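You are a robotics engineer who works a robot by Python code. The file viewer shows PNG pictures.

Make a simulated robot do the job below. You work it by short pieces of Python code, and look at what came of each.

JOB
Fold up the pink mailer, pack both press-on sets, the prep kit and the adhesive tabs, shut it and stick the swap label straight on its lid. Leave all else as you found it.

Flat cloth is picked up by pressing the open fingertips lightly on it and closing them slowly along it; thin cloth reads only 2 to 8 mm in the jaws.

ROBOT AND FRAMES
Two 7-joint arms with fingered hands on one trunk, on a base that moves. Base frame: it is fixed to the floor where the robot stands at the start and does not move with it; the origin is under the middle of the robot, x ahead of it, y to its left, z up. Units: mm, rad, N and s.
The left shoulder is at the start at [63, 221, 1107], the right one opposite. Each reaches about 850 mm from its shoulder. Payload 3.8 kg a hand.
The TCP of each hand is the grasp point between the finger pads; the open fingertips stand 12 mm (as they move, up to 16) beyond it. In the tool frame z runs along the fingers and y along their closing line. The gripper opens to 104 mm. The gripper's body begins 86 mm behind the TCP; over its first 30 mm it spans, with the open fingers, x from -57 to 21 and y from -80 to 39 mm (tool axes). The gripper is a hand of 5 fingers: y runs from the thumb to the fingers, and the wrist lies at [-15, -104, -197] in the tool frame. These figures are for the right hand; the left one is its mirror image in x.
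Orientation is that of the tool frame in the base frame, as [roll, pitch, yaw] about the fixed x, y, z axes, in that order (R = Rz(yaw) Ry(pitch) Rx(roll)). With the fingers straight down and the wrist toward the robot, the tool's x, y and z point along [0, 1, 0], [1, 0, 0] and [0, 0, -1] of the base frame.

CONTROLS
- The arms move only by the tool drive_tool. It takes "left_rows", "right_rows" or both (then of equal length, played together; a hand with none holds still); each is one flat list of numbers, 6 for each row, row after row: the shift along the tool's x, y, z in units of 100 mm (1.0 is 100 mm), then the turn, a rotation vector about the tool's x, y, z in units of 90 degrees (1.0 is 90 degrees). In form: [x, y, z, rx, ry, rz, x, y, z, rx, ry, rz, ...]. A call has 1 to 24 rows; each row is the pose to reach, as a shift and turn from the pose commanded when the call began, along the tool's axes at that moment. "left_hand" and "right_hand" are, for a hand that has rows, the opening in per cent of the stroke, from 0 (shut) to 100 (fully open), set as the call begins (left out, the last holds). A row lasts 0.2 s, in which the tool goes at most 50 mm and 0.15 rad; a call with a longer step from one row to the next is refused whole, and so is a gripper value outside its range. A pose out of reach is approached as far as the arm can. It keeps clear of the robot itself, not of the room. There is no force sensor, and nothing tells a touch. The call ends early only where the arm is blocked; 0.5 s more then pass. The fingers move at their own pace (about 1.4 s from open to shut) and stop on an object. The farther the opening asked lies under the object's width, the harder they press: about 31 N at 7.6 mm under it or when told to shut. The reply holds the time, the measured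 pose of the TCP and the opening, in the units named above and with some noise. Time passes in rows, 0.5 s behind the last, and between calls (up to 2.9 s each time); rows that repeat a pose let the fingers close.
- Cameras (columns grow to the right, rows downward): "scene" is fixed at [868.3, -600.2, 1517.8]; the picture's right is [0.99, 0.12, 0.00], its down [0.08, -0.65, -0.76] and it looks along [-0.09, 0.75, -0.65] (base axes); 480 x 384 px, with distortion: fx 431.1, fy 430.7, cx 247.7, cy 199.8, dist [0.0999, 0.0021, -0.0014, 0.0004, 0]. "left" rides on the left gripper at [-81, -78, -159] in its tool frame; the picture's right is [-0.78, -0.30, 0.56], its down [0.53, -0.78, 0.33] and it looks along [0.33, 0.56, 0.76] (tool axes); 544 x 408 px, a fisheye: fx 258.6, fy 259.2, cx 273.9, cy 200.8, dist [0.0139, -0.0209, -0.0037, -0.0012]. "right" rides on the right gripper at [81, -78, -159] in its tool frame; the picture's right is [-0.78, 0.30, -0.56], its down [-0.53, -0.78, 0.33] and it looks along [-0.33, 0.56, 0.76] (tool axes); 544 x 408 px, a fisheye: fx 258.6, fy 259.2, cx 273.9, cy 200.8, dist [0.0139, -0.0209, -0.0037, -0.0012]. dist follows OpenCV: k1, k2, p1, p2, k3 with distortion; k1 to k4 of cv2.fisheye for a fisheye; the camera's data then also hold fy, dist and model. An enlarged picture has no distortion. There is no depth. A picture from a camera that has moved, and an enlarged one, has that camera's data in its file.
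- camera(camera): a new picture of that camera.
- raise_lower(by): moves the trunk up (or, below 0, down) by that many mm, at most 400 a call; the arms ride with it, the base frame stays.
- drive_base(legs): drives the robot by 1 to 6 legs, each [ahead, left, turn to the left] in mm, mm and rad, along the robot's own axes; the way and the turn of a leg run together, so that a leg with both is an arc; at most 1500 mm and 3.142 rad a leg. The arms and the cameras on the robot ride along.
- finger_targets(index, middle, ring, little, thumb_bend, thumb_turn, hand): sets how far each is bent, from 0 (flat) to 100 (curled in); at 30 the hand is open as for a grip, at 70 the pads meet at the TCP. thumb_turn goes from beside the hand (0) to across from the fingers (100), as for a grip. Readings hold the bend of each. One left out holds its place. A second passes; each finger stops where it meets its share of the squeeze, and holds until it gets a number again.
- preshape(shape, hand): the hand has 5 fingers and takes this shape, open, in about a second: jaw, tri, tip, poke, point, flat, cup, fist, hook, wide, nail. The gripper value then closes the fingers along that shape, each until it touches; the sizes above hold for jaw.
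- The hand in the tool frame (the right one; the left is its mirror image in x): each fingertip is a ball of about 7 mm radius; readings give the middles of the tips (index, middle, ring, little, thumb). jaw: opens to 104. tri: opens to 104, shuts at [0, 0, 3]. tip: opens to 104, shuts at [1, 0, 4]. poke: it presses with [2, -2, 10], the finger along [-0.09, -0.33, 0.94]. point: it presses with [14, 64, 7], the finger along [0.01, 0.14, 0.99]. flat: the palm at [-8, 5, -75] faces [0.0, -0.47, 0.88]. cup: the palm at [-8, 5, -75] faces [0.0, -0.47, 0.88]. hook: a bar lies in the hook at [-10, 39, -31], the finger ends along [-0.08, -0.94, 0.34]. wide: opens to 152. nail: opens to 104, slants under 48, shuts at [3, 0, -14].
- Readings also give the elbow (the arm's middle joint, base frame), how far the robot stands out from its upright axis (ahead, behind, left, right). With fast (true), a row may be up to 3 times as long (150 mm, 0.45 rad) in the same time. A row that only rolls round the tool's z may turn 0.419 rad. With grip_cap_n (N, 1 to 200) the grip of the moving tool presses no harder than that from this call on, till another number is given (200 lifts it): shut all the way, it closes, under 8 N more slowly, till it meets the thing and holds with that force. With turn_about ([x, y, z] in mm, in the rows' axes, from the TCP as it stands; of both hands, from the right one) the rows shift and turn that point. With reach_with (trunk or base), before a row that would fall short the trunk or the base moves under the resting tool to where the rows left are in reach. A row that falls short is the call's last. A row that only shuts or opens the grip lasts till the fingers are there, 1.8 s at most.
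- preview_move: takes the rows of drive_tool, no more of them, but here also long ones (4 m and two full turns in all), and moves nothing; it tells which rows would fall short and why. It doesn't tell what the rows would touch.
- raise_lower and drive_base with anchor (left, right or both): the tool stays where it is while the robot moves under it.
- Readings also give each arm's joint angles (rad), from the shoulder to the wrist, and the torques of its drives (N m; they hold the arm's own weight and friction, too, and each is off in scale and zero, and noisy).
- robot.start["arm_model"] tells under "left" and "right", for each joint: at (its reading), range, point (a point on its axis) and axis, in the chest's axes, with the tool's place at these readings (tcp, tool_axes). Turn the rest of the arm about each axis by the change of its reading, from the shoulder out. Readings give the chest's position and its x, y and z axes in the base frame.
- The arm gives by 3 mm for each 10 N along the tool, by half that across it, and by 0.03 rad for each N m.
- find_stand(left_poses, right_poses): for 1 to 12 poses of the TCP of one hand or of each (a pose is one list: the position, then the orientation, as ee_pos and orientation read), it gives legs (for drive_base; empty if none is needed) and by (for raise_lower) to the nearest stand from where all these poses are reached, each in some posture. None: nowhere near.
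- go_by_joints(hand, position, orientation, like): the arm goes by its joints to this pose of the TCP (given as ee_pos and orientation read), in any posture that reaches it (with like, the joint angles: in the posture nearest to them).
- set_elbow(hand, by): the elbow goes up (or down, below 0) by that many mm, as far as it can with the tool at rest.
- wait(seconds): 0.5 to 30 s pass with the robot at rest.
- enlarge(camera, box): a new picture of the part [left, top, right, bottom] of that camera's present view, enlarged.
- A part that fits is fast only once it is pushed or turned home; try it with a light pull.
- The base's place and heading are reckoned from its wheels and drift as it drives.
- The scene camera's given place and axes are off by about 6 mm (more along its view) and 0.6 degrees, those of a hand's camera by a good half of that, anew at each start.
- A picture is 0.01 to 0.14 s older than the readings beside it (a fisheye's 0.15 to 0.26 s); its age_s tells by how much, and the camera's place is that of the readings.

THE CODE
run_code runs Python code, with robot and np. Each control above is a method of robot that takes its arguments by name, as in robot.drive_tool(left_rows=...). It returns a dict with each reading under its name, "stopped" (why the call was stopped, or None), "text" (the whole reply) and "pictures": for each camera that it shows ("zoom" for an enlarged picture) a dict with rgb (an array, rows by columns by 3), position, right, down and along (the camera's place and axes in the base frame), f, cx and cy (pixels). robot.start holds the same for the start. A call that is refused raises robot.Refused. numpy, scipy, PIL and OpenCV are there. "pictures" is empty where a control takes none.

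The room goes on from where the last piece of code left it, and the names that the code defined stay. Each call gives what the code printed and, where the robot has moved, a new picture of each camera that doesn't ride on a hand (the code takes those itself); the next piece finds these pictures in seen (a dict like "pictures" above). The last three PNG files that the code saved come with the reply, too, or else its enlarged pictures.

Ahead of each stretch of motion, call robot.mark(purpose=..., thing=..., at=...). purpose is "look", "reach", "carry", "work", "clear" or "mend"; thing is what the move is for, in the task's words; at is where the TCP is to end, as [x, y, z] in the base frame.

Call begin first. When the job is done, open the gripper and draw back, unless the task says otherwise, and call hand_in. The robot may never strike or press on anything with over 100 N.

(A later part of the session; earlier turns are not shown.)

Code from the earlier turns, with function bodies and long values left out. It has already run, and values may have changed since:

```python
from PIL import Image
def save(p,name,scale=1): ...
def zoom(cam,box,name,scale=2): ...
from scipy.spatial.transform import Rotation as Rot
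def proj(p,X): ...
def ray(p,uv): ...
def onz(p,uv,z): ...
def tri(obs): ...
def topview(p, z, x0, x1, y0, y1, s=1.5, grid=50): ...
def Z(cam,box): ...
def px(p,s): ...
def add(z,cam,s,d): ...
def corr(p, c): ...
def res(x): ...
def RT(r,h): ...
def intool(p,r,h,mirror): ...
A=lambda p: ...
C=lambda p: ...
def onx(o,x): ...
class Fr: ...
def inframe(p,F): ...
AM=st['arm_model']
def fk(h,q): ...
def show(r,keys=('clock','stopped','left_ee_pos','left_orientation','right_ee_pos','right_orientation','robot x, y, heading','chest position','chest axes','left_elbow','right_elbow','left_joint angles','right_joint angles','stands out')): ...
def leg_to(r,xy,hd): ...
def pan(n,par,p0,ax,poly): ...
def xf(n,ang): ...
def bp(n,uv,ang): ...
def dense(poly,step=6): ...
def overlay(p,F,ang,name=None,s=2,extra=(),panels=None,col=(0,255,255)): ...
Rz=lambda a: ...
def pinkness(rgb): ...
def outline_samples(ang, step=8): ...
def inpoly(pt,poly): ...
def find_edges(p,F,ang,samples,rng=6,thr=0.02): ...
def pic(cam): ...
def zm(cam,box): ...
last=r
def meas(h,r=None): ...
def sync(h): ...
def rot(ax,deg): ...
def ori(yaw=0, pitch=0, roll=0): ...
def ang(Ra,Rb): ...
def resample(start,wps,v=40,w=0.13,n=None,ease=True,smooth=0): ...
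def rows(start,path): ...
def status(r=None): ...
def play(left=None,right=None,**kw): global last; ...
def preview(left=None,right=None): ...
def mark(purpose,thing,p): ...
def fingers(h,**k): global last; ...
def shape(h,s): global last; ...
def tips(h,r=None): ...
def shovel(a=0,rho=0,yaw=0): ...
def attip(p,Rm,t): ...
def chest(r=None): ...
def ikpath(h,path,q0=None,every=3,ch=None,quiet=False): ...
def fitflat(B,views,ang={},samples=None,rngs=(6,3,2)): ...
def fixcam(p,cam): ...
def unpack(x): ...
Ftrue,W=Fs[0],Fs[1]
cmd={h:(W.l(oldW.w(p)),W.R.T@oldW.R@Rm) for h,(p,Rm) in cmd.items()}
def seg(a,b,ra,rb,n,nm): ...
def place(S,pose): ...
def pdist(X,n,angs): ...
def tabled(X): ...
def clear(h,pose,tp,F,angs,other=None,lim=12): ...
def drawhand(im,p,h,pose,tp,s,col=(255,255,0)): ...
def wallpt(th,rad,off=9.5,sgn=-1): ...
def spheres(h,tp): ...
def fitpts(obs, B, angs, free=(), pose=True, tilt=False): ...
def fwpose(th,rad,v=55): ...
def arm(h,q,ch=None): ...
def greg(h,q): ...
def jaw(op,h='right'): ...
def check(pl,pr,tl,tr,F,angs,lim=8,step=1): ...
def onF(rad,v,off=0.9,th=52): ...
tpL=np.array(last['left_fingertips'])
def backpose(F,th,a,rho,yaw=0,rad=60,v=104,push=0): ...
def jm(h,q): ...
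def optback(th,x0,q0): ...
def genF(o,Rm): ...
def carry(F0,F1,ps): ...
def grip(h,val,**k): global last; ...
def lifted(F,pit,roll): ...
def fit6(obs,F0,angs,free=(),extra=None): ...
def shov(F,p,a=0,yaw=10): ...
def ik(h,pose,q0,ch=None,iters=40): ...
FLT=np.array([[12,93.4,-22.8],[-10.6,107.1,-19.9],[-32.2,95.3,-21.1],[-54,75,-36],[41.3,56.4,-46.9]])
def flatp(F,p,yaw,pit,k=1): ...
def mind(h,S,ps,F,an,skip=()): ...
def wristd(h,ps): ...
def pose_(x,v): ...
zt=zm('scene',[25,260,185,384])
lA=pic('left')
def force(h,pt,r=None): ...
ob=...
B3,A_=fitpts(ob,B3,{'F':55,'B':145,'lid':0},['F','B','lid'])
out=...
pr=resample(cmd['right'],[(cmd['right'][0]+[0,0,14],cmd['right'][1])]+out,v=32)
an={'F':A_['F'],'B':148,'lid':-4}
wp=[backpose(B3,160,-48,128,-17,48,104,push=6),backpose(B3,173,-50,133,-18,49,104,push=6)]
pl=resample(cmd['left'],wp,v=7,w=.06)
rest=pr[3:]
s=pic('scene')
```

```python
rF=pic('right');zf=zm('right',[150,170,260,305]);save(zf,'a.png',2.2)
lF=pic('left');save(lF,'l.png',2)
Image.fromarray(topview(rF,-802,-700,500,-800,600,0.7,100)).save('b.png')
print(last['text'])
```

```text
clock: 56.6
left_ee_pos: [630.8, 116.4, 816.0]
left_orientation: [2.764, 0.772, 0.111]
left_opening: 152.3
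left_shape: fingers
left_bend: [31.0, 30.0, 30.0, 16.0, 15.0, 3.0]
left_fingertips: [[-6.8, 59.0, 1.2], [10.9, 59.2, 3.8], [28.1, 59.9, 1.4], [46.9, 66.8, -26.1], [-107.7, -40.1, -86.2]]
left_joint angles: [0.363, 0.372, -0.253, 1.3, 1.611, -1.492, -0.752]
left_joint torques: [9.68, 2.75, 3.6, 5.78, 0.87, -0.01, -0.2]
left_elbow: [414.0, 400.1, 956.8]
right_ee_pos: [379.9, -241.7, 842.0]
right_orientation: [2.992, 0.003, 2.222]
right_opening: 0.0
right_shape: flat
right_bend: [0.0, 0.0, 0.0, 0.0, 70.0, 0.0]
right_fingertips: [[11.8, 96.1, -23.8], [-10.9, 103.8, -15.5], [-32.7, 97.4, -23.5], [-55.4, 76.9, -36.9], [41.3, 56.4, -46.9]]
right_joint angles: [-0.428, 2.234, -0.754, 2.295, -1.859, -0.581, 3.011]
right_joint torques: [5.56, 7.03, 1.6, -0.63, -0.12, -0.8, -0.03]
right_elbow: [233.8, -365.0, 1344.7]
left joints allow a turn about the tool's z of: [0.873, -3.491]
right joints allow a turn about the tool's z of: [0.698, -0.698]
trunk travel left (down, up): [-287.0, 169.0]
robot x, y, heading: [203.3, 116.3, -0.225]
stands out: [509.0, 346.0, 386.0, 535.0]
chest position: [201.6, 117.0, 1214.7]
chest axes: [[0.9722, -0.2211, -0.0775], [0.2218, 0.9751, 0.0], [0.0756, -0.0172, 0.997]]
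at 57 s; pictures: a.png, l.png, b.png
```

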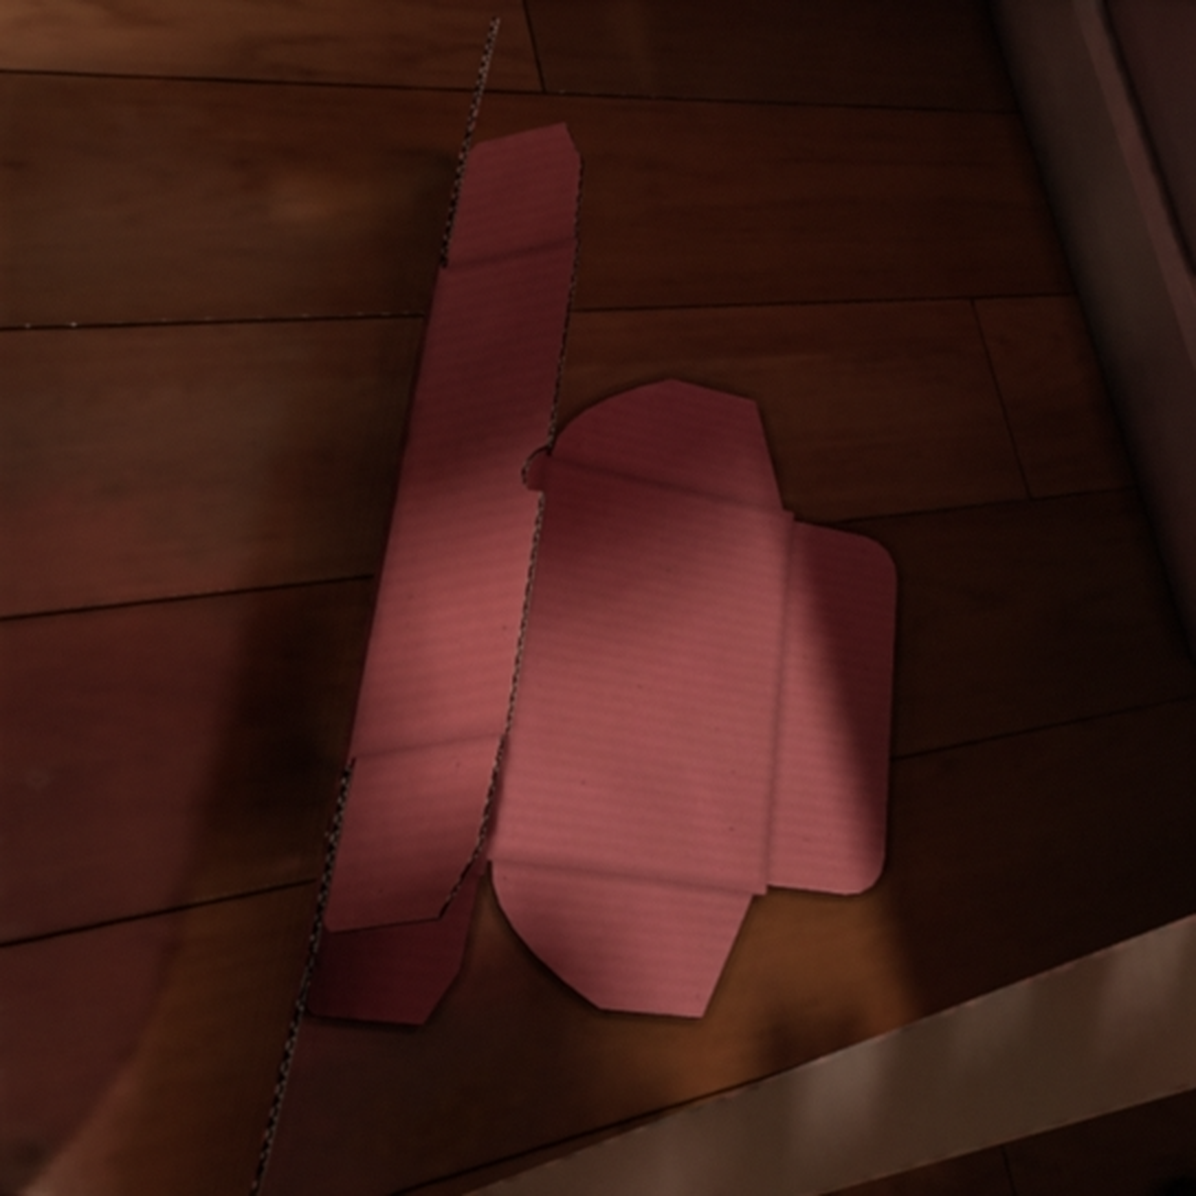

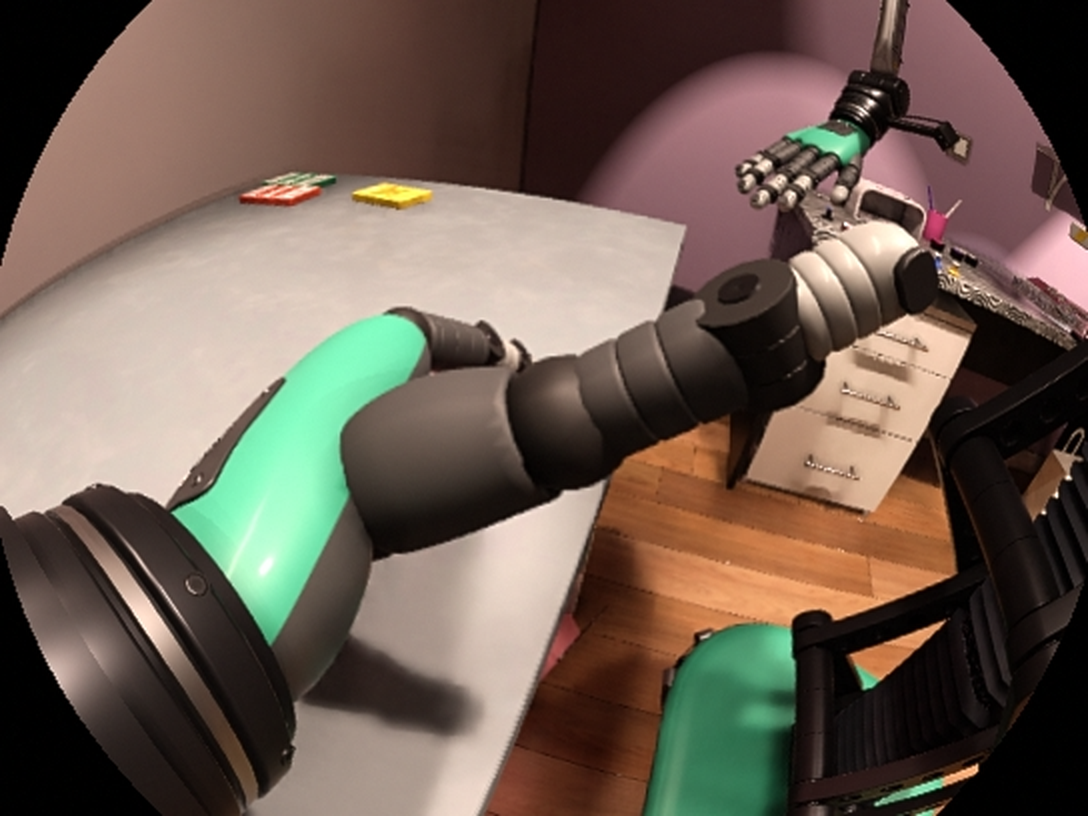

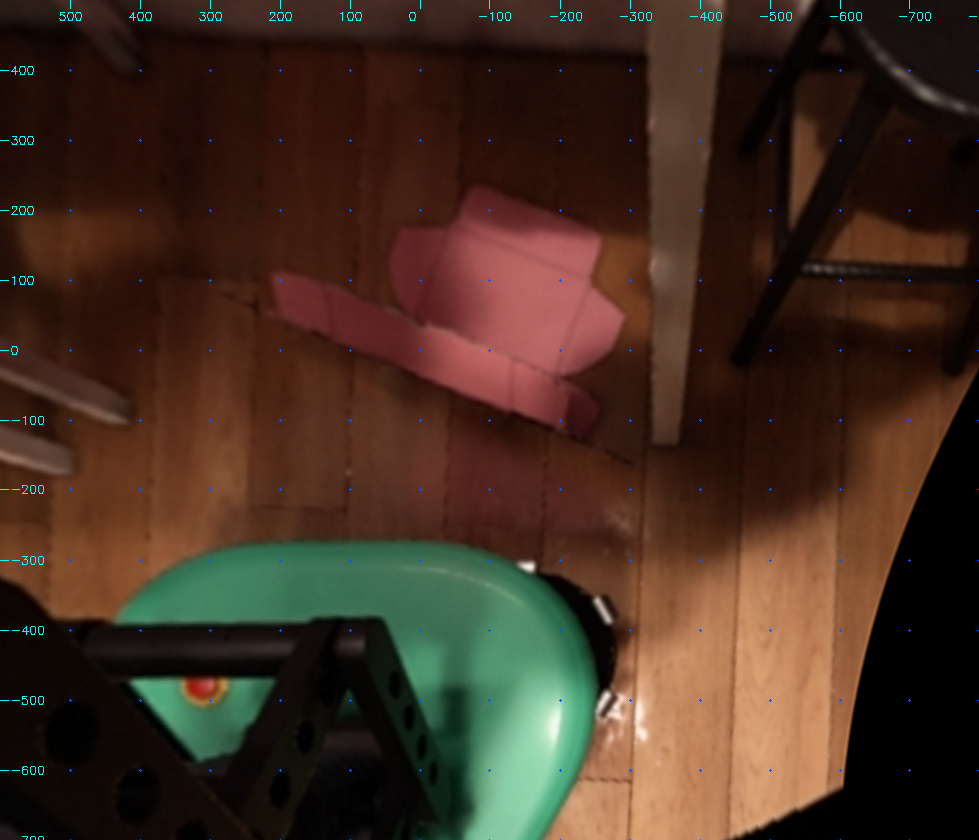

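```python
k=1196/544
ob=[(zf,'lid',(292.3,108),px((793,513),k)),(zf,'lid',(292.3,-108),px((766,894),k)),(zf,'dL',(262.9,171.1),px((756,402),k)),(zf,'dL',(211.1,171.4),px((673,379),k)),(zf,'dR',(262.9,-171.1),px((704,1017),k)),(zf,'dR',(211.1,-171.4),px((601,1008),k)),(zf,'lid',(150.5,-108),px((492,860),k)),(zf,'eBR',(129.2,-185.4),px((422,1024),k)),(zf,'eFL',(-129.2,185.5),px((566,123),k)),(zf,'eFL',(-81.6,185.5),px((476,144),k)),(zf,'eFR',(-129.2,-185.5),px((442,916),k)),(zf,'eFR',(-81.6,-185.5),px((331,931),k)),(zf,'F',(-76,115.7),px((444,267),k)),(zf,'F',(-76,-115.7),px((352,758),k)),(zf,'F',(-147.5,-115.7),px((505,733),k)),(zf,'F',(-147.5,115.7),px((577,240),k)),(zf,'iL',(-68.4,270),px((496,18),k))]
F0=genF([-70,-70,-730],rot('z',-20)@rot('y',72))
BF,AF=fit6(ob,F0,{'F':55,'B':72,'lid':0},['F','B'],lambda F,a:[F.w(bp('lid',(292,0),a))[2]+800.5,F.w(bp('B',(76,100),a))[2]+800.5,F.w(bp('B',(76,-100),a))[2]+800.5])
overlay(zf,BF,AF,'a.png',2)
for n,uv in (('F',(-147.5,0)),('F',(-125,28)),('F',(-74.5,0)),('base',(74.5,0)),('iL',(-68,270)),('iR',(-68,-270)),('iR',(68,-270)),('T',(358,0))): print(n,uv,BF.w(bp(n,uv,AF)).round(0))
Image.fromarray(topview(lF,-802,-1900,300,-1800,600,0.4,200)).save('b.png')
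Image.fromarray(topview(rF,-802,-1500,500,-1200,1200,0.4,200)).save('c.png')
```

```text
pose [ -76.3  -61.6 -729.2] [ -0.1  77.2 -22. ] {'F': 48.8, 'B': 77.8, 'lid': 0} res [1.2 0.6 0.6 0.9 1.5 0.8 1.1 0.5 1.  1.8 1.7 0.8 0.7 0.9 1.  2.1 3.7]
F (-147.5, 0) [ -52.  -71. -597.]
F (-125, 28) [ -54.  -40. -616.]
F (-74.5, 0) [ -92.  -55. -657.]
base (74.5, 0) [ -61.  -68. -802.]
iL (-68, 270) [  10.  195. -663.]
iR (-68, -270) [-191. -307. -663.]
iR (68, -270) [-163. -318. -795.]
T (358, 0) [ 202. -173. -799.]
at 57 s; pictures: a.png, b.png, c.png
```

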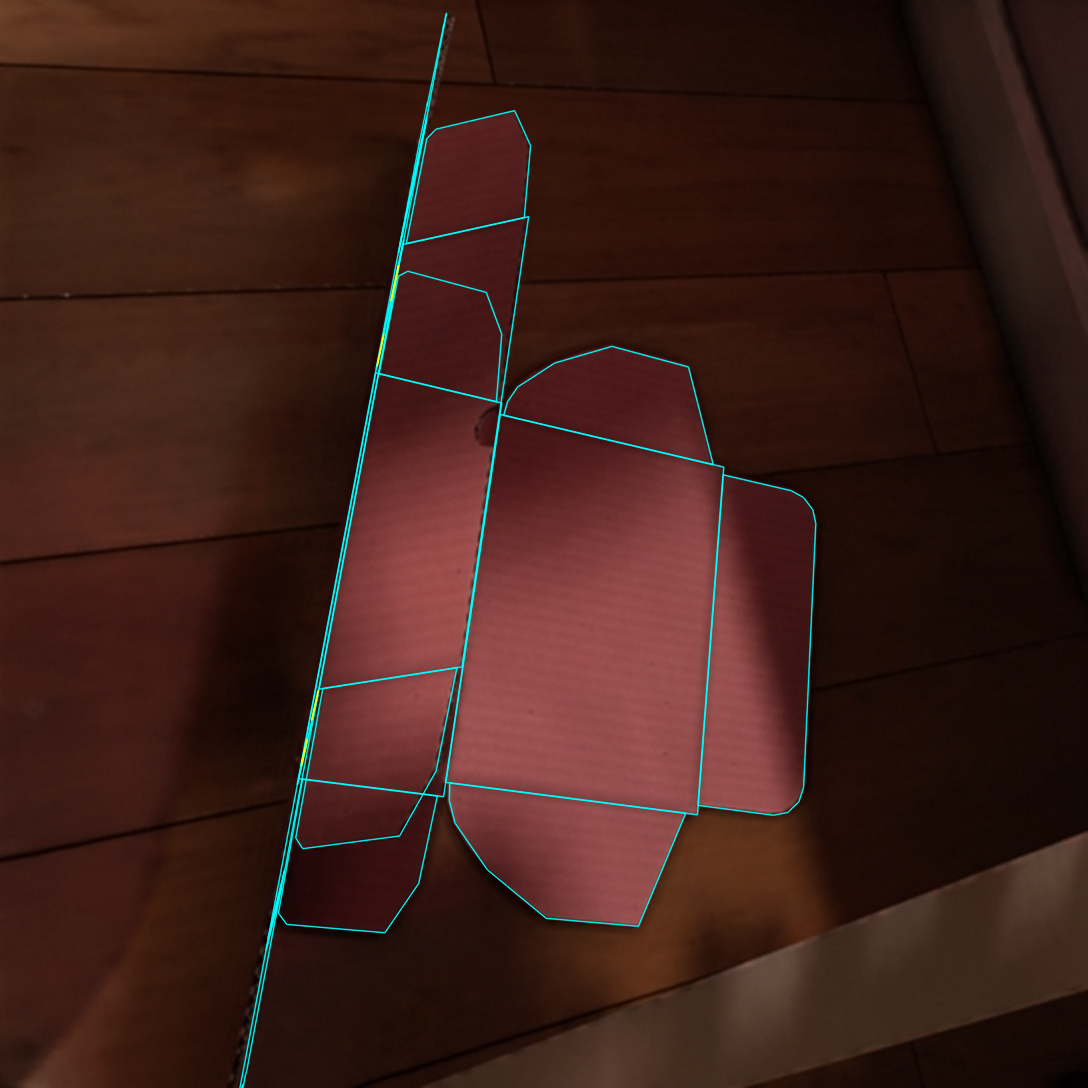

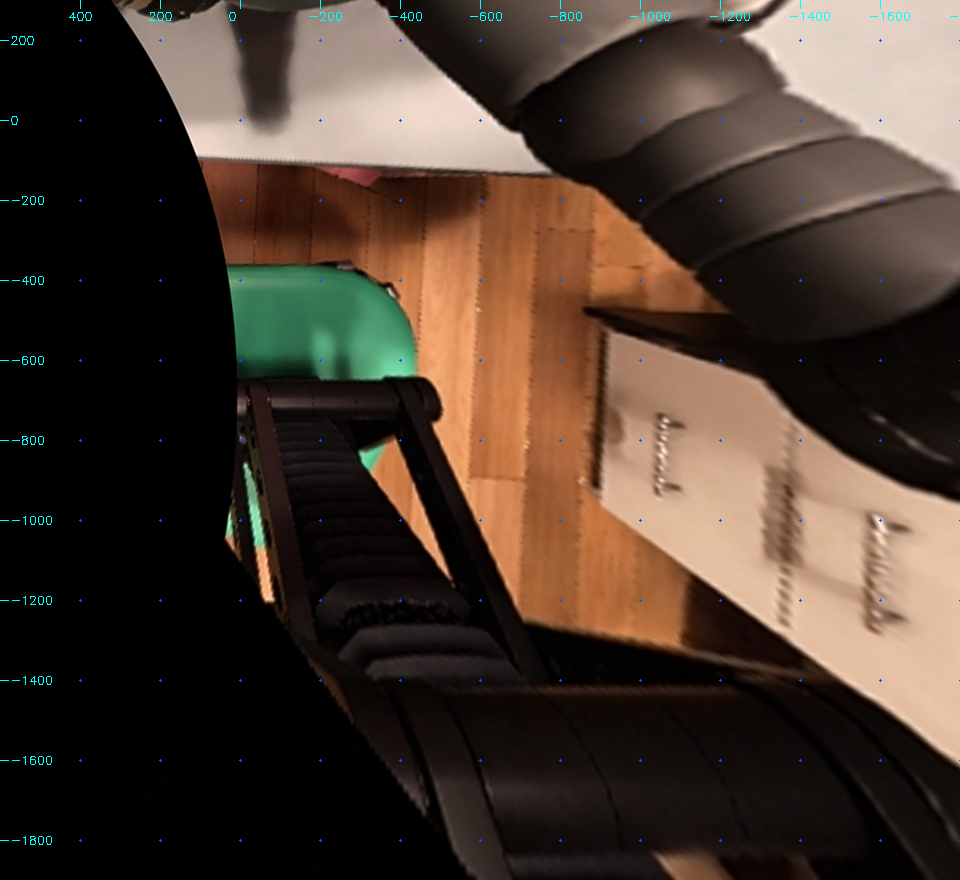

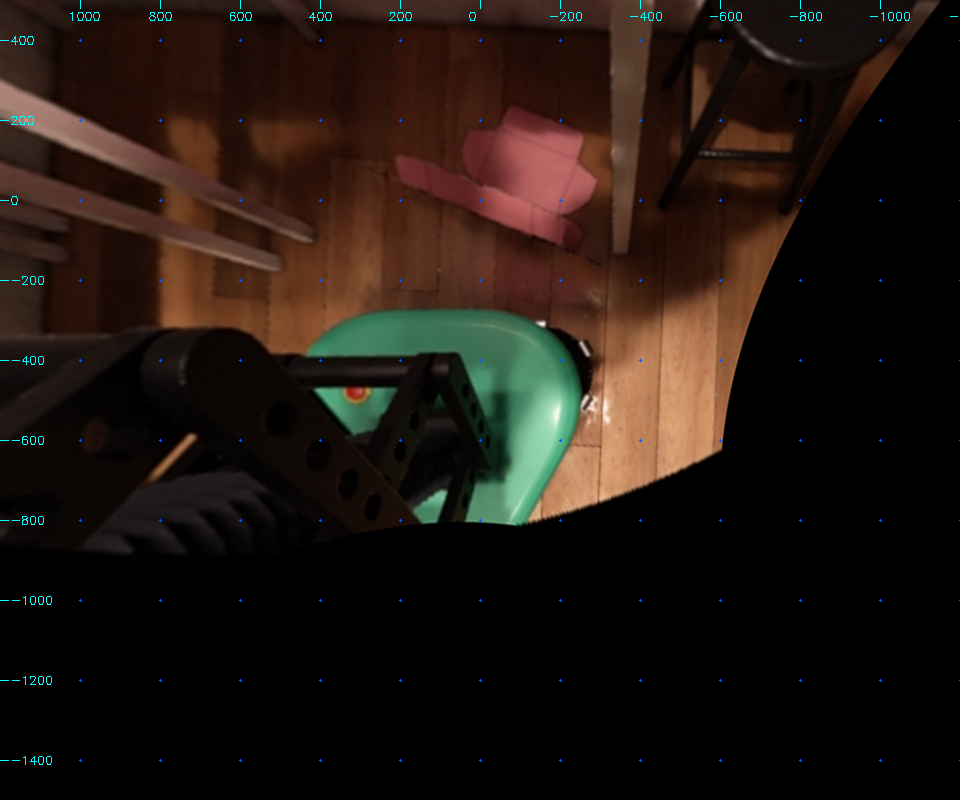

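```python
def topose(ps): return [float(a) for a in np.r_[W.w(ps[0]),Rot.from_matrix(W.R@ps[1]).as_euler('xyz')]]
pF=BF.w(bp('F',(-74.5-38,5,-.9),AF));print(pF)
for pit in (-36,-25,-15,0):
    Rm=ori(-22,pit);ps=(pF,Rm);ps0=(pF-Rm[:,2]*60,Rm)
    print(pit,robot.find_stand(right_poses=[topose(ps0),topose(ps)])['text'].replace('\n',' '),'|',robot.find_stand(left_poses=[topose(ps0),topose(ps)])['text'].replace('\n',' '))
```

```text
[ -69.65985     -58.80099473 -625.26003908]
-36 legs: None by: None | legs: None by: None
-25 legs: None by: None | legs: None by: None
-15 legs: None by: None | legs: None by: None
0 legs: None by: None | legs: None by: None
at 57 s; pictures: scene
```

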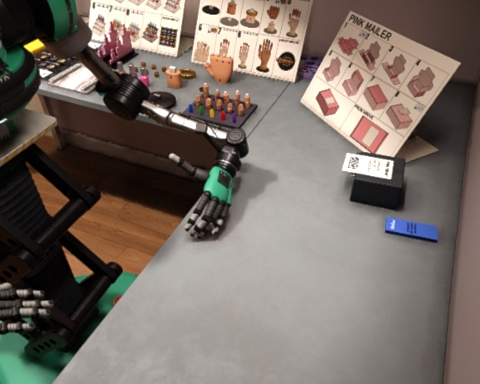

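```python
for p in ([-70,-59],[-250,-200]):
  for z in (-625,-560,-500,-400,-300):
    o=[]
    for pit in (-30,0,25):
        o.append(robot.find_stand(right_poses=[topose((np.array([*p,z]),ori(-10,pit)))])['text'].replace('\n',' '))
    print(p,z,o)
```

```text
[-70, -59] -625 ['legs: None by: None', 'legs: None by: None', 'legs: None by: None']
[-70, -59] -560 ['legs: [[150.0, 75.0, 0.0], [0.0, 0.0, 0.524]] by: -200.0', 'legs: [[150.0, 150.0, 0.0]] by: -200.0', 'legs: None by: None']
[-70, -59] -500 ['legs: [[150.0, 75.0, 0.0], [0.0, 0.0, 0.262]] by: -200.0', 'legs: [[150.0, 150.0, 0.0]] by: -200.0', 'legs: [[75.0, 150.0, 0.0]] by: -200.0']
[-70, -59] -400 ['legs: [[75.0, 0.0, 0.0]] by: -200.0', 'legs: [] by: -200.0', 'legs: [[0.0, 75.0, 0.0]] by: -200.0']
[-70, -59] -300 ['legs: [] by: -200.0', 'legs: [] by: -200.0', 'legs: [] by: -200.0']
[-250, -200] -625 ['legs: [[75.0, 0.0, 0.0], [0.0, 0.0, 0.262]] by: -200.0', 'legs: None by: None', 'legs: None by: None']
[-250, -200] -560 ['legs: [[75.0, 0.0, 0.0]] by: -200.0', 'legs: [] by: -200.0', 'legs: None by: None']
[-250, -200] -500 ['legs: [] by: -200.0', 'legs: [] by: -200.0', 'legs: [[0.0, 75.0, 0.0]] by: -200.0']
[-250, -200] -400 ['legs: [] by: -200.0', 'legs: [] by: -200.0', 'legs: [[0.0, 75.0, 0.0]] by: -200.0']
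[-250, -200] -300 ['legs: [] by: -100.0', 'legs: [] by: -100.0', 'legs: [[0.0, 75.0, 0.0]] by: -100.0']
at 57 s; pictures: scene
```

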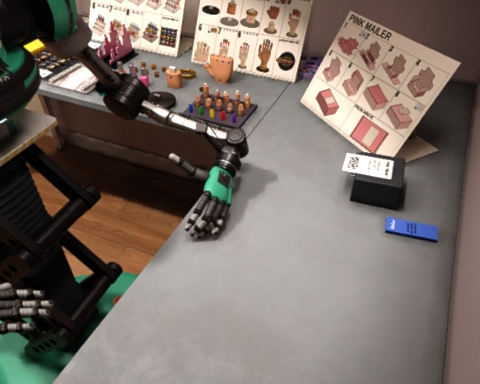

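```python
def tabclear(h,ps,tp):
    S=spheres(h,tp);X=place(S,ps);d=tabled(X)-S[:,3]
    side=np.hypot(np.maximum(0,452-X[:,1]),np.maximum(X[:,2]+1.8,0)+np.minimum(X[:,2]+27,0))-S[:,3]
    return round(d.min()),round(side.min())
rdyR=(np.array([-315,-250,-150.]),ori(-10,-15));rdyL=(np.array([-335,275,-110.]),ori(-15,-15))
pr=resample(cmd['right'],[(np.array([-330,-310,-50.]),ori(30,0)),rdyR],v=40,smooth=1)
pl=resample(cmd['left'],[(cmd['left'][0]+[-30,10,60],cmd['left'][1]),(np.array([-270,190,70.]),ori(-55,12,-25)),(np.array([-330,250,0.]),ori(-30,-5,-8)),rdyL],v=40,smooth=1)
print([tabclear('right',p,FLT) for p in pr]);print([tabclear('left',p,tpL) for p in pl]);print([round(wristd('left',p)) for p in pl])
ikpath('right',pr);ikpath('left',pl);N=max(len(pl),len(pr));preview(left=pl+[pl[-1]]*(N-len(pl)),right=pr+[pr[-1]]*(N-len(pr)))
```

```text
[(71, 686), (59, 689), (60, 689), (63, 685), (66, 680), (74, 657), (85, 634), (95, 614), (105, 598), (111, 587)]
[(26, 170), (49, 180), (61, 190), (64, 194), (74, 194), (86, 192), (87, 189), (88, 185), (93, 179), (101, 171), (108, 157), (114, 141), (122, 131), (129, 126)]
[512, 486, 447, 405, 367, 336, 314, 298, 284, 277, 282, 301, 323, 342]
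0 [-0.48  2.18 -0.72  2.3  -1.71 -0.54  2.89] err 0.0 0.0 elbow [-408. -476.  526.] wrist [-375. -416.  204.]
3 [-0.53  1.78 -0.68  2.27 -0.8  -0.47  2.01] err 0.0 0.0 elbow [-464. -515.  431.] wrist [-409. -365.  143.]
6 [-0.48  1.33 -0.59  2.19 -0.1  -0.67  1.34] err 0.0 0.0 elbow [-532. -505.  323.] wrist [-392. -304.  103.]
9 [-0.32  1.01 -0.66  2.06  0.02 -0.94  1.29] err 0.0 0.0 elbow [-552. -464.  244.] wrist [-367. -256.   68.]
0 [ 0.32  0.42 -0.24  1.42  1.65 -1.49 -0.69] err 0.0 0.0 elbow [-417.  330.  155.] wrist [-91. 293. 129.]
3 [-0.05  0.67 -0.06  1.93  1.67 -1.35 -0.57] err 0.0 0.0 elbow [-509.  397.  178.] wrist [-187.  328.  193.]
6 [-0.63  0.7   0.33  2.29  1.49 -1.17 -0.61] err 0.0 0.0 elbow [-629.  412.  227.] wrist [-305.  354.  218.]
9 [-0.85  0.44  0.39  2.43  1.01 -1.12 -0.52] err 0.0 0.0 elbow [-700.  351.  231.] wrist [-372.  335.  203.]
12 [-0.76  0.21  0.23  2.26  0.5  -1.07 -0.41] err 0.0 0.0 elbow [-702.  283.  199.] wrist [-381.  307.  130.]
13 [-0.73  0.17  0.21  2.18  0.41 -1.04 -0.39] err 0.0 0.0 elbow [-696.  271.  190.] wrist [-379.  302.  108.]
every row is in reach
left fingertips at the last pose, as now bent (base frame): [[518.0, 308.0, 675.0], [526.0, 324.0, 673.0], [535.0, 338.0, 676.0], [556.0, 349.0, 701.0], [406.0, 253.0, 786.0]]
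right fingertips at the last pose, as now bent (base frame): [[469.0, -201.0, 651.0], [465.0, -224.0, 641.0], [453.0, -243.0, 650.0], [427.0, -256.0, 668.0], [451.0, -162.0, 683.0]]
at 57 s; pictures: scene
```

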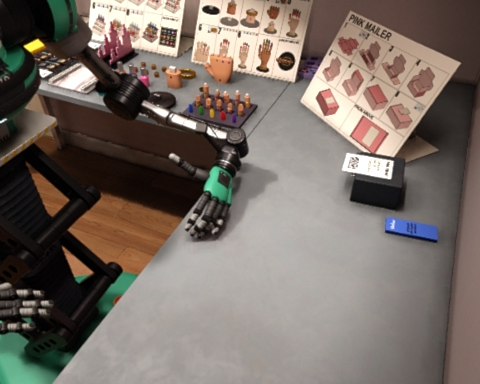

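```python
mark('mend','pink mailer (fallen to the floor)',pF)
ok=play(left=pl,right=pr);status();print(W.l(last['left_elbow']).round(0),W.l(last['right_elbow']).round(0))
shape('right','jaw')
if ok:
    last=robot.raise_lower(by=-287);print(last['stopped']);show(last,('chest position','chest axes','trunk travel left (down, up)','stands out','robot x, y, heading'));status()
    print(W.l(last['left_elbow']).round(0),W.l(last['right_elbow']).round(0))
    overlay(pic('right'),BF,AF,'r.png');overlay(pic('left'),BF,AF,'l.png')
```

```text
left pos [-335.9  271.6 -109.6] err [-0.9 -3.4  0.4] roterr [0.  0.  0.1] open 152.3 q [-0.75  0.28  0.16  2.19  0.41 -1.   -0.26]
right pos [-316.3 -248.8 -149.5] err [-1.3  1.2  0.5] roterr [ 0.2 -0.2 -0.2] open 0.0 q [-0.39  0.96 -0.57  2.06  0.02 -0.93  1.23]
t 59.8 stopped None
[-696.  302.  198.] [-567. -457.  239.]
[29.0, 28.0, 25.0, 25.0, 32.0, 91.0] [[5.9, 60.2, 1.5], [-11.0, 61.5, 4.5], [-28.6, 66.5, -1.7], [-45.1, 61.0, -20.6], [8.6, -52.1, 3.3]] None
None
chest position [325.0, 91.5, 887.9]
chest axes [[0.8361, -0.1902, -0.5146], [0.2217, 0.9751, -0.0001], [0.5018, -0.114, 0.8574]]
trunk travel left (down, up) [0.0, 456.0]
stands out [365.0, 346.0, 408.0, 461.0]
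robot x, y, heading [203.2, 116.3, -0.225]
left pos [-335.6  272.3 -395.9] err [  -0.6   -2.7 -285.9] roterr [-0.2 -0.   0.1] open 152.3 q [-0.91  0.39  0.28  2.48  0.43 -0.68 -0.13]
right pos [-316.3 -248.9 -435.2] err [  -1.3    1.1 -285.2] roterr [ 0.3 -0.1 -0.2] open 95.8 q [-0.72  0.61 -0.05  2.38 -0.2  -0.8   0.92]
t 64.9 stopped None
[-651.  334.    6.] [-606. -391.  -37.]
at 67 s; pictures: scene, r.png, l.png
```

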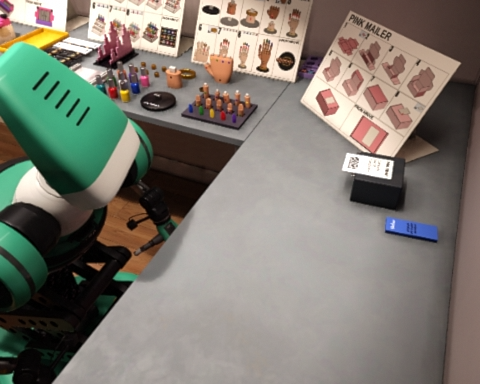

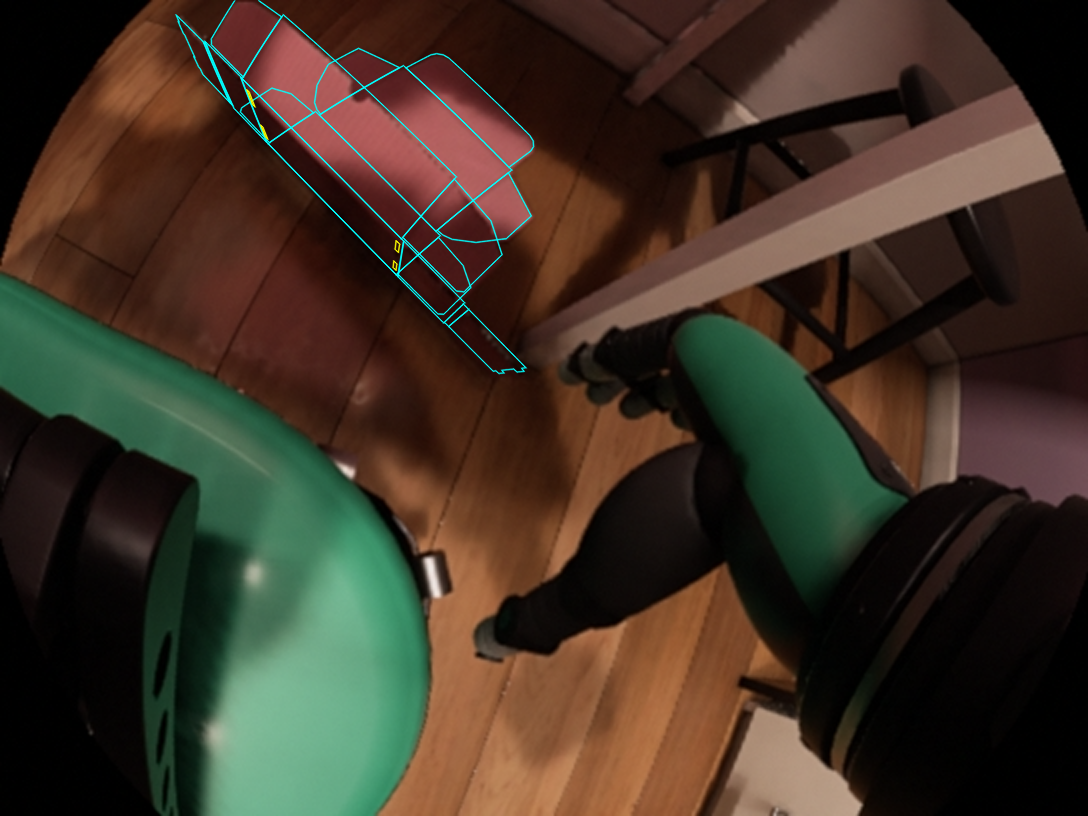

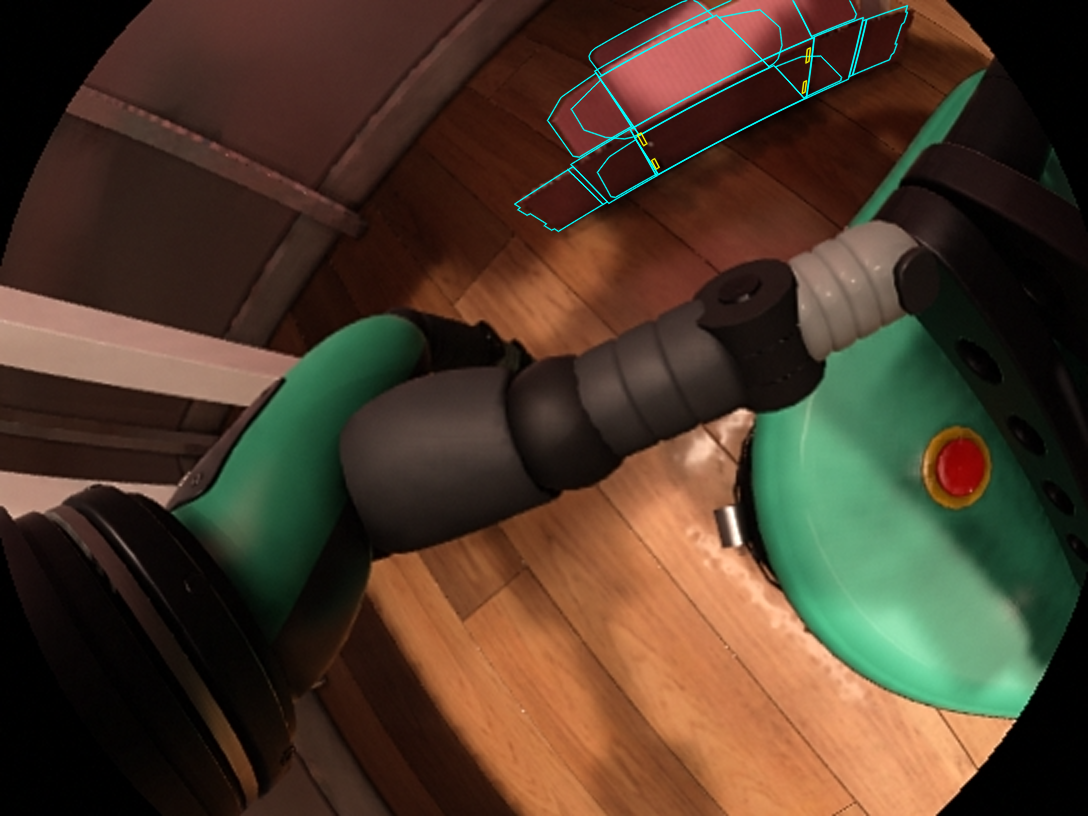

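```python
sync('left');sync('right')
SH={h:chest()[0]+chest()[1]@np.array(AM[h]['point'][1]) for h in ('left','right')}
Rm=ori(-22,-32);pF=BF.w(bp('F',(-74.5-36,4,-.9),AF));dirw=BF.w(bp('F',(-175,0,0),AF))-BF.w(bp('F',(-75,0,0),AF));dirw/=100
pr=resample(cmd['right'],[(np.array([-170,-130,-490.]),ori(-17,-24)),(pF+dirw*85+[-20,0,12],Rm),(pF+dirw*60,Rm),(pF,Rm)],v=35,smooth=1)
for ps in pr: print(ps[0].round(0),clear('right',ps,jaw(48),BF,AF,None,15))
ikpath('right',pr,every=2);preview(right=pr)
```

```text
[-300. -236. -441.] 
[-278. -218. -450.] 
[-253. -197. -459.] 
[-228. -177. -468.] 
[-203. -157. -478.] 
[-178. -138. -487.] 
[-151. -123. -499.] 
[-123. -110. -511.] 
[ -94.  -99. -524.] 
[ -67.  -87. -538.] 
[ -49.  -78. -558.] 
[ -48.  -70. -584.] 
[ -59.  -64. -609.] 
[ -71.  -59. -627.] 
0 [-0.61  0.61 -0.11  2.36 -0.17 -0.88  0.91] err 0.0 0.0 elbow [-596. -387.  -60.] wrist [-349. -242. -223.]
2 [-0.29  0.52 -0.27  2.26 -0.12 -1.1   0.86] err 0.0 0.0 elbow [-558. -363. -128.] wrist [-291. -205. -238.]
4 [-0.02  0.38 -0.38  2.1  -0.1  -1.25  0.83] err 0.0 0.0 elbow [-510. -322. -182.] wrist [-230. -166. -256.]
6 [ 0.21  0.25 -0.43  1.87 -0.07 -1.33  0.82] err 0.0 0.0 elbow [-453. -282. -215.] wrist [-166. -134. -276.]
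8 [ 0.45  0.13 -0.44  1.58 -0.02 -1.33  0.81] err 0.0 0.0 elbow [-388. -249. -227.] wrist [ -96. -114. -301.]
10 [ 0.67  0.04 -0.45  1.21  0.03 -1.25  0.82] err 0.0 0.0 elbow [-323. -221. -221.] wrist [ -40.  -97. -335.]
12 [ 0.74 -0.01 -0.5   0.93  0.02 -1.06  0.87] err 0.0 0.0 elbow [-304. -205. -216.] wrist [ -50.  -84. -386.]
13 [ 0.75 -0.02 -0.53  0.85  0.02 -0.99  0.9 ] err 0.0 0.0 elbow [-302. -201. -215.] wrist [ -62.  -79. -404.]
every row is in reach
right fingertips at the last pose, as now bent (base frame): [[698.0, -67.0, 141.0], [688.0, -81.0, 139.0], [681.0, -96.0, 142.0], [679.0, -113.0, 160.0], [614.0, -15.0, 204.0]]
at 69 s; pictures: scene
```

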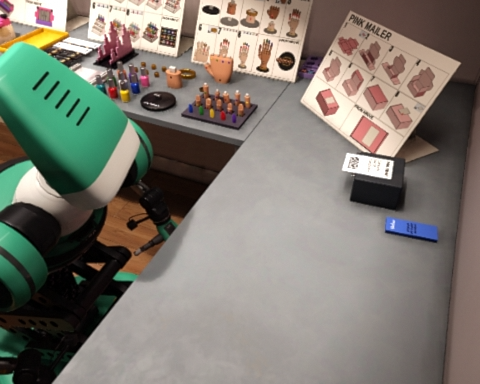

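```python
mark('mend','pink mailer (fallen to the floor)',pF)
play(right=pr,right_hand=46);status();print(BF.l(tips('right')).round(1))
overlay(pic('right'),BF,AF,'r.png');overlay(zm('left',[270,0,460,130]),BF,AF,'l.png')
```

```text
left pos [-334.9  273.5 -396.4] err [ 0.6  1.3 -0.5] roterr [ 0.   0.1 -0. ] open 152.3 q [-0.91  0.39  0.27  2.48  0.43 -0.68 -0.13]
right pos [ -68.3  -58.7 -630.3] err [ 2.8  0.6 -3.4] roterr [-0.1 -0.2  0.1] open 47.1 q [ 0.81  0.02 -0.69  0.8   0.12 -0.96  0.98]
t 72.8 stopped None
[[ -70.9   11.8   48.1]
 [ -70.9   -5.6   47.5]
 [ -72.   -22.1   50.8]
 [ -79.6  -36.5   60.8]
 [-116.     6.3    3.4]]
at 73 s; pictures: scene, r.png, l.png
```

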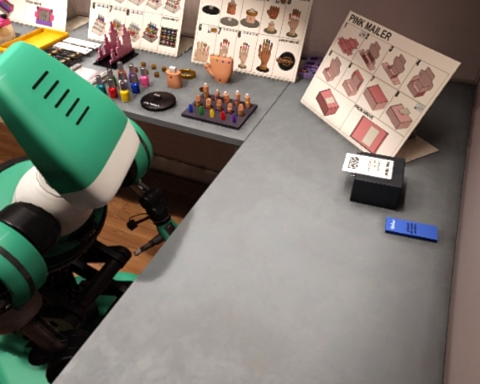

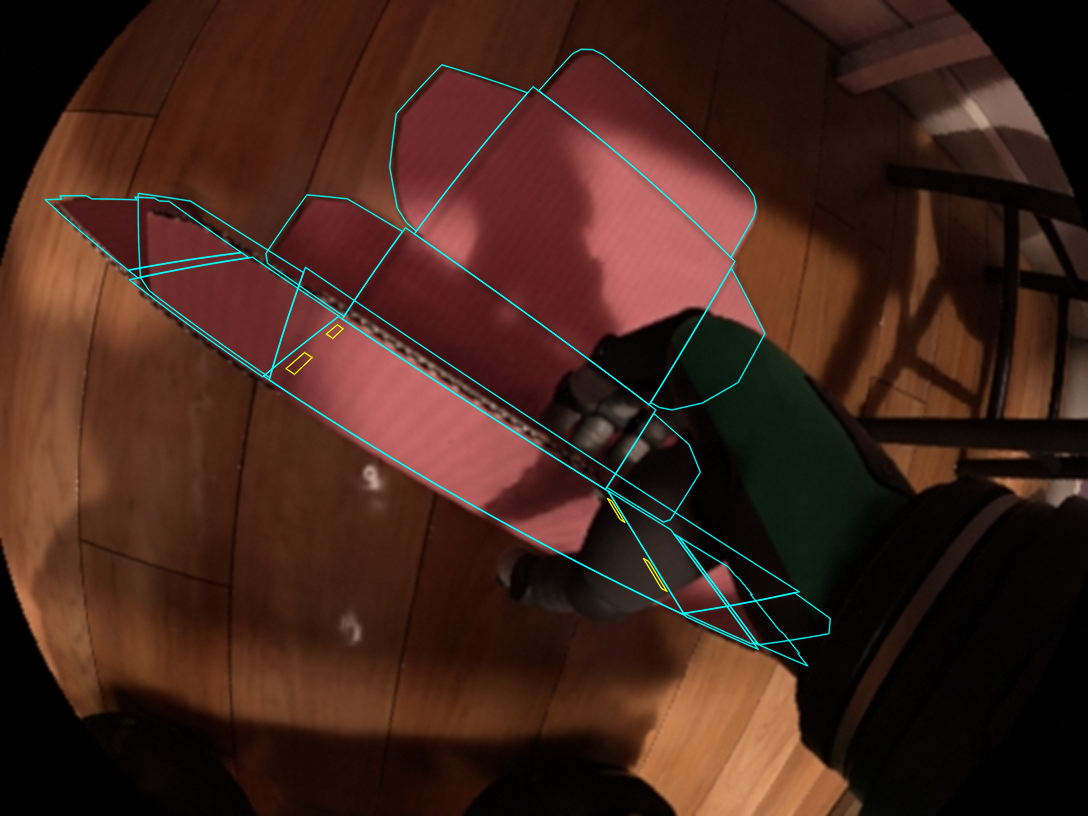

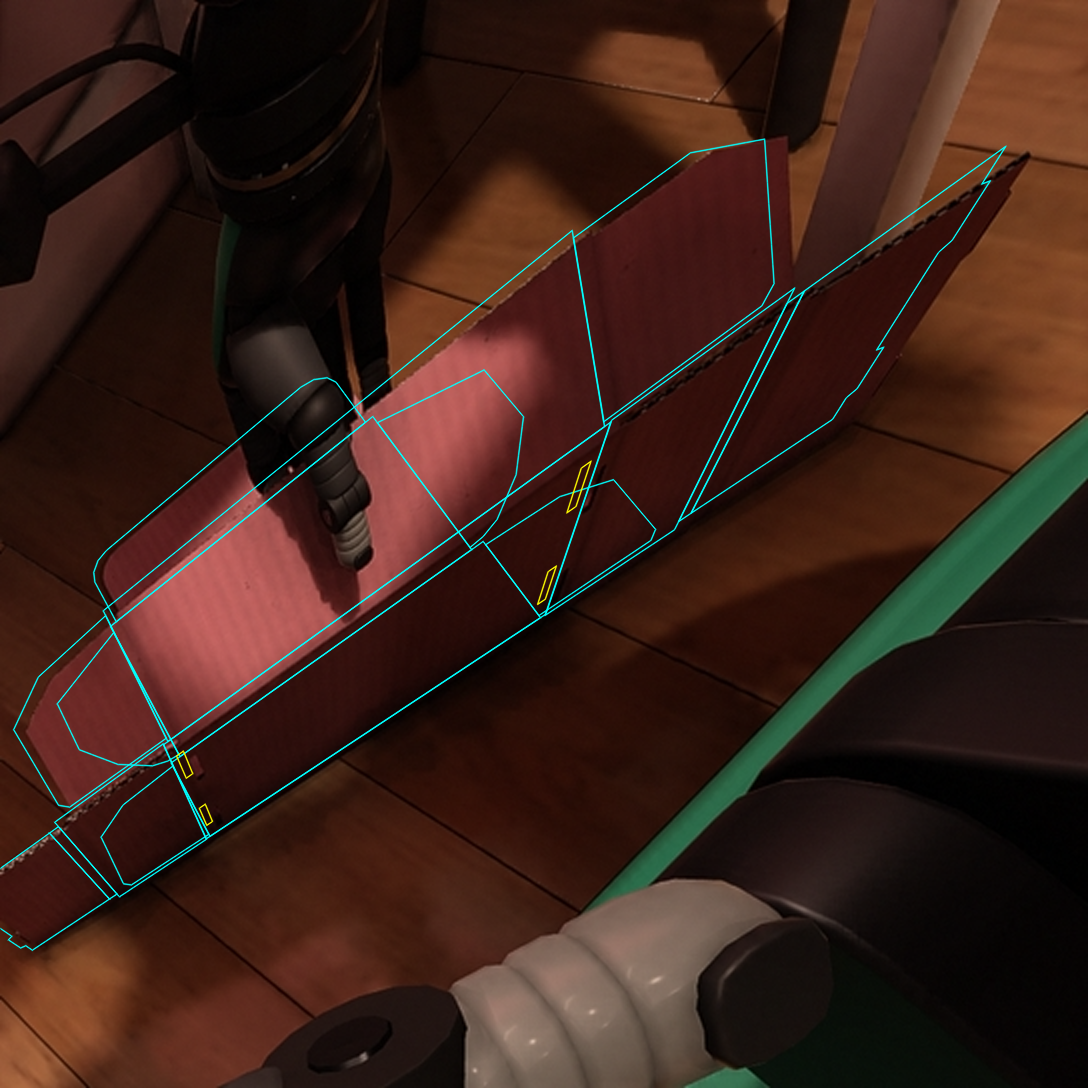

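```python
grip('right',0);sync('right')
p0=cmd['right'][0]
pr=resample(cmd['right'],[(p0+[-10,0,45],ori(-20,-24)),(p0+[-40,-25,120],ori(-8,10)),(p0+[-70,-60,165],ori(0,35))],v=25,w=.11,smooth=1)
ikpath('right',pr);preview(right=pr)
if last['right_opening']<6:
    mark('mend','pink mailer (fallen to the floor)',pr[-1][0])
    g0=cmd['right'];play(right=pr);status()
    g1=cmd['right'];Rr=g1[1]@g0[1].T;BH=genF(Rr@(BF.o+[-6,-2,0]-g0[0])+g1[0],Rr@BF.R)
    rA=pic('right');lA=pic('left');overlay(rA,BH,AF,'r.png');overlay(lA,BH,AF,'l.png')
```

```text
right opening 0.1 [[6.6, 3.7, 3.1], [-10.4, 2.3, 3.4], [-28.4, 2.3, 1.2], [-41.7, 3.0, -12.0], [0.9, -8.6, 1.9]] 75.1
0 [ 0.75  0.07 -0.71  0.95  0.09 -1.01  1.03] err 0.0 0.0 elbow [-304. -224. -213.] wrist [ -71.  -75. -392.]
3 [ 0.56  0.23 -0.8   1.4  -0.16 -1.09  1.19] err 0.0 0.0 elbow [-360. -270. -221.] wrist [-134.  -68. -349.]
6 [ 0.42  0.36 -0.87  1.64 -0.52 -1.04  1.36] err 0.0 0.0 elbow [-404. -306. -214.] wrist [-205.  -73. -335.]
9 [ 0.29  0.48 -0.93  1.75 -0.94 -0.98  1.59] err 0.0 0.0 elbow [-438. -339. -198.] wrist [-271.  -92. -338.]
12 [ 0.2   0.6  -0.98  1.75 -1.41 -1.    1.94] err 0.0 0.0 elbow [-456. -369. -178.] wrist [-328. -126. -360.]
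13 [ 0.2   0.63 -1.    1.75 -1.49 -1.02  2.  ] err 0.0 0.0 elbow [-457. -375. -174.] wrist [-337. -134. -363.]
right hand would fall short: row 14 (row 14: the arm would meet the robot's body; short by 10.0 mm and 0.052 rad; no clear posture reaches the last pose from here; it does with the base 0.0 mm ahead and 100.0 to the left; it does with the tool turned by [0.052, 0.262, 0.0] rad about the base axes; with reach_with the robot looks for a place from which the rows are in reach)
right fingertips at the last pose, as now bent (base frame): [[580.0, -82.0, 339.0], [576.0, -97.0, 337.0], [569.0, -114.0, 339.0], [559.0, -127.0, 350.0], [569.0, -84.0, 333.0]]
!! None ["right hand out of reach, approached as far as the arm can: row 14 (row 14: the arm would meet the robot's body; short by 9.0 mm and 0.052 rad)", "right joints allow a turn about the tool's z of: [0.0, -5.411]"]
left pos [-335.1  273.6 -396.5] err [ 0.5  1.3 -0.6] roterr [ 0.   0.1 -0. ] open 152.3 q [-0.91  0.39  0.28  2.48  0.43 -0.68 -0.13]
right pos [-135.2 -112.8 -470.1] err [ 3.3  6.4 -5. ] roterr [ 0.4  3.7 -1.5] open 0.1 q [ 0.22  0.61 -1.01  1.78 -1.37 -1.02  1.92]
t 78.2 stopped None
at 78 s; pictures: scene, r.png, l.png
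```

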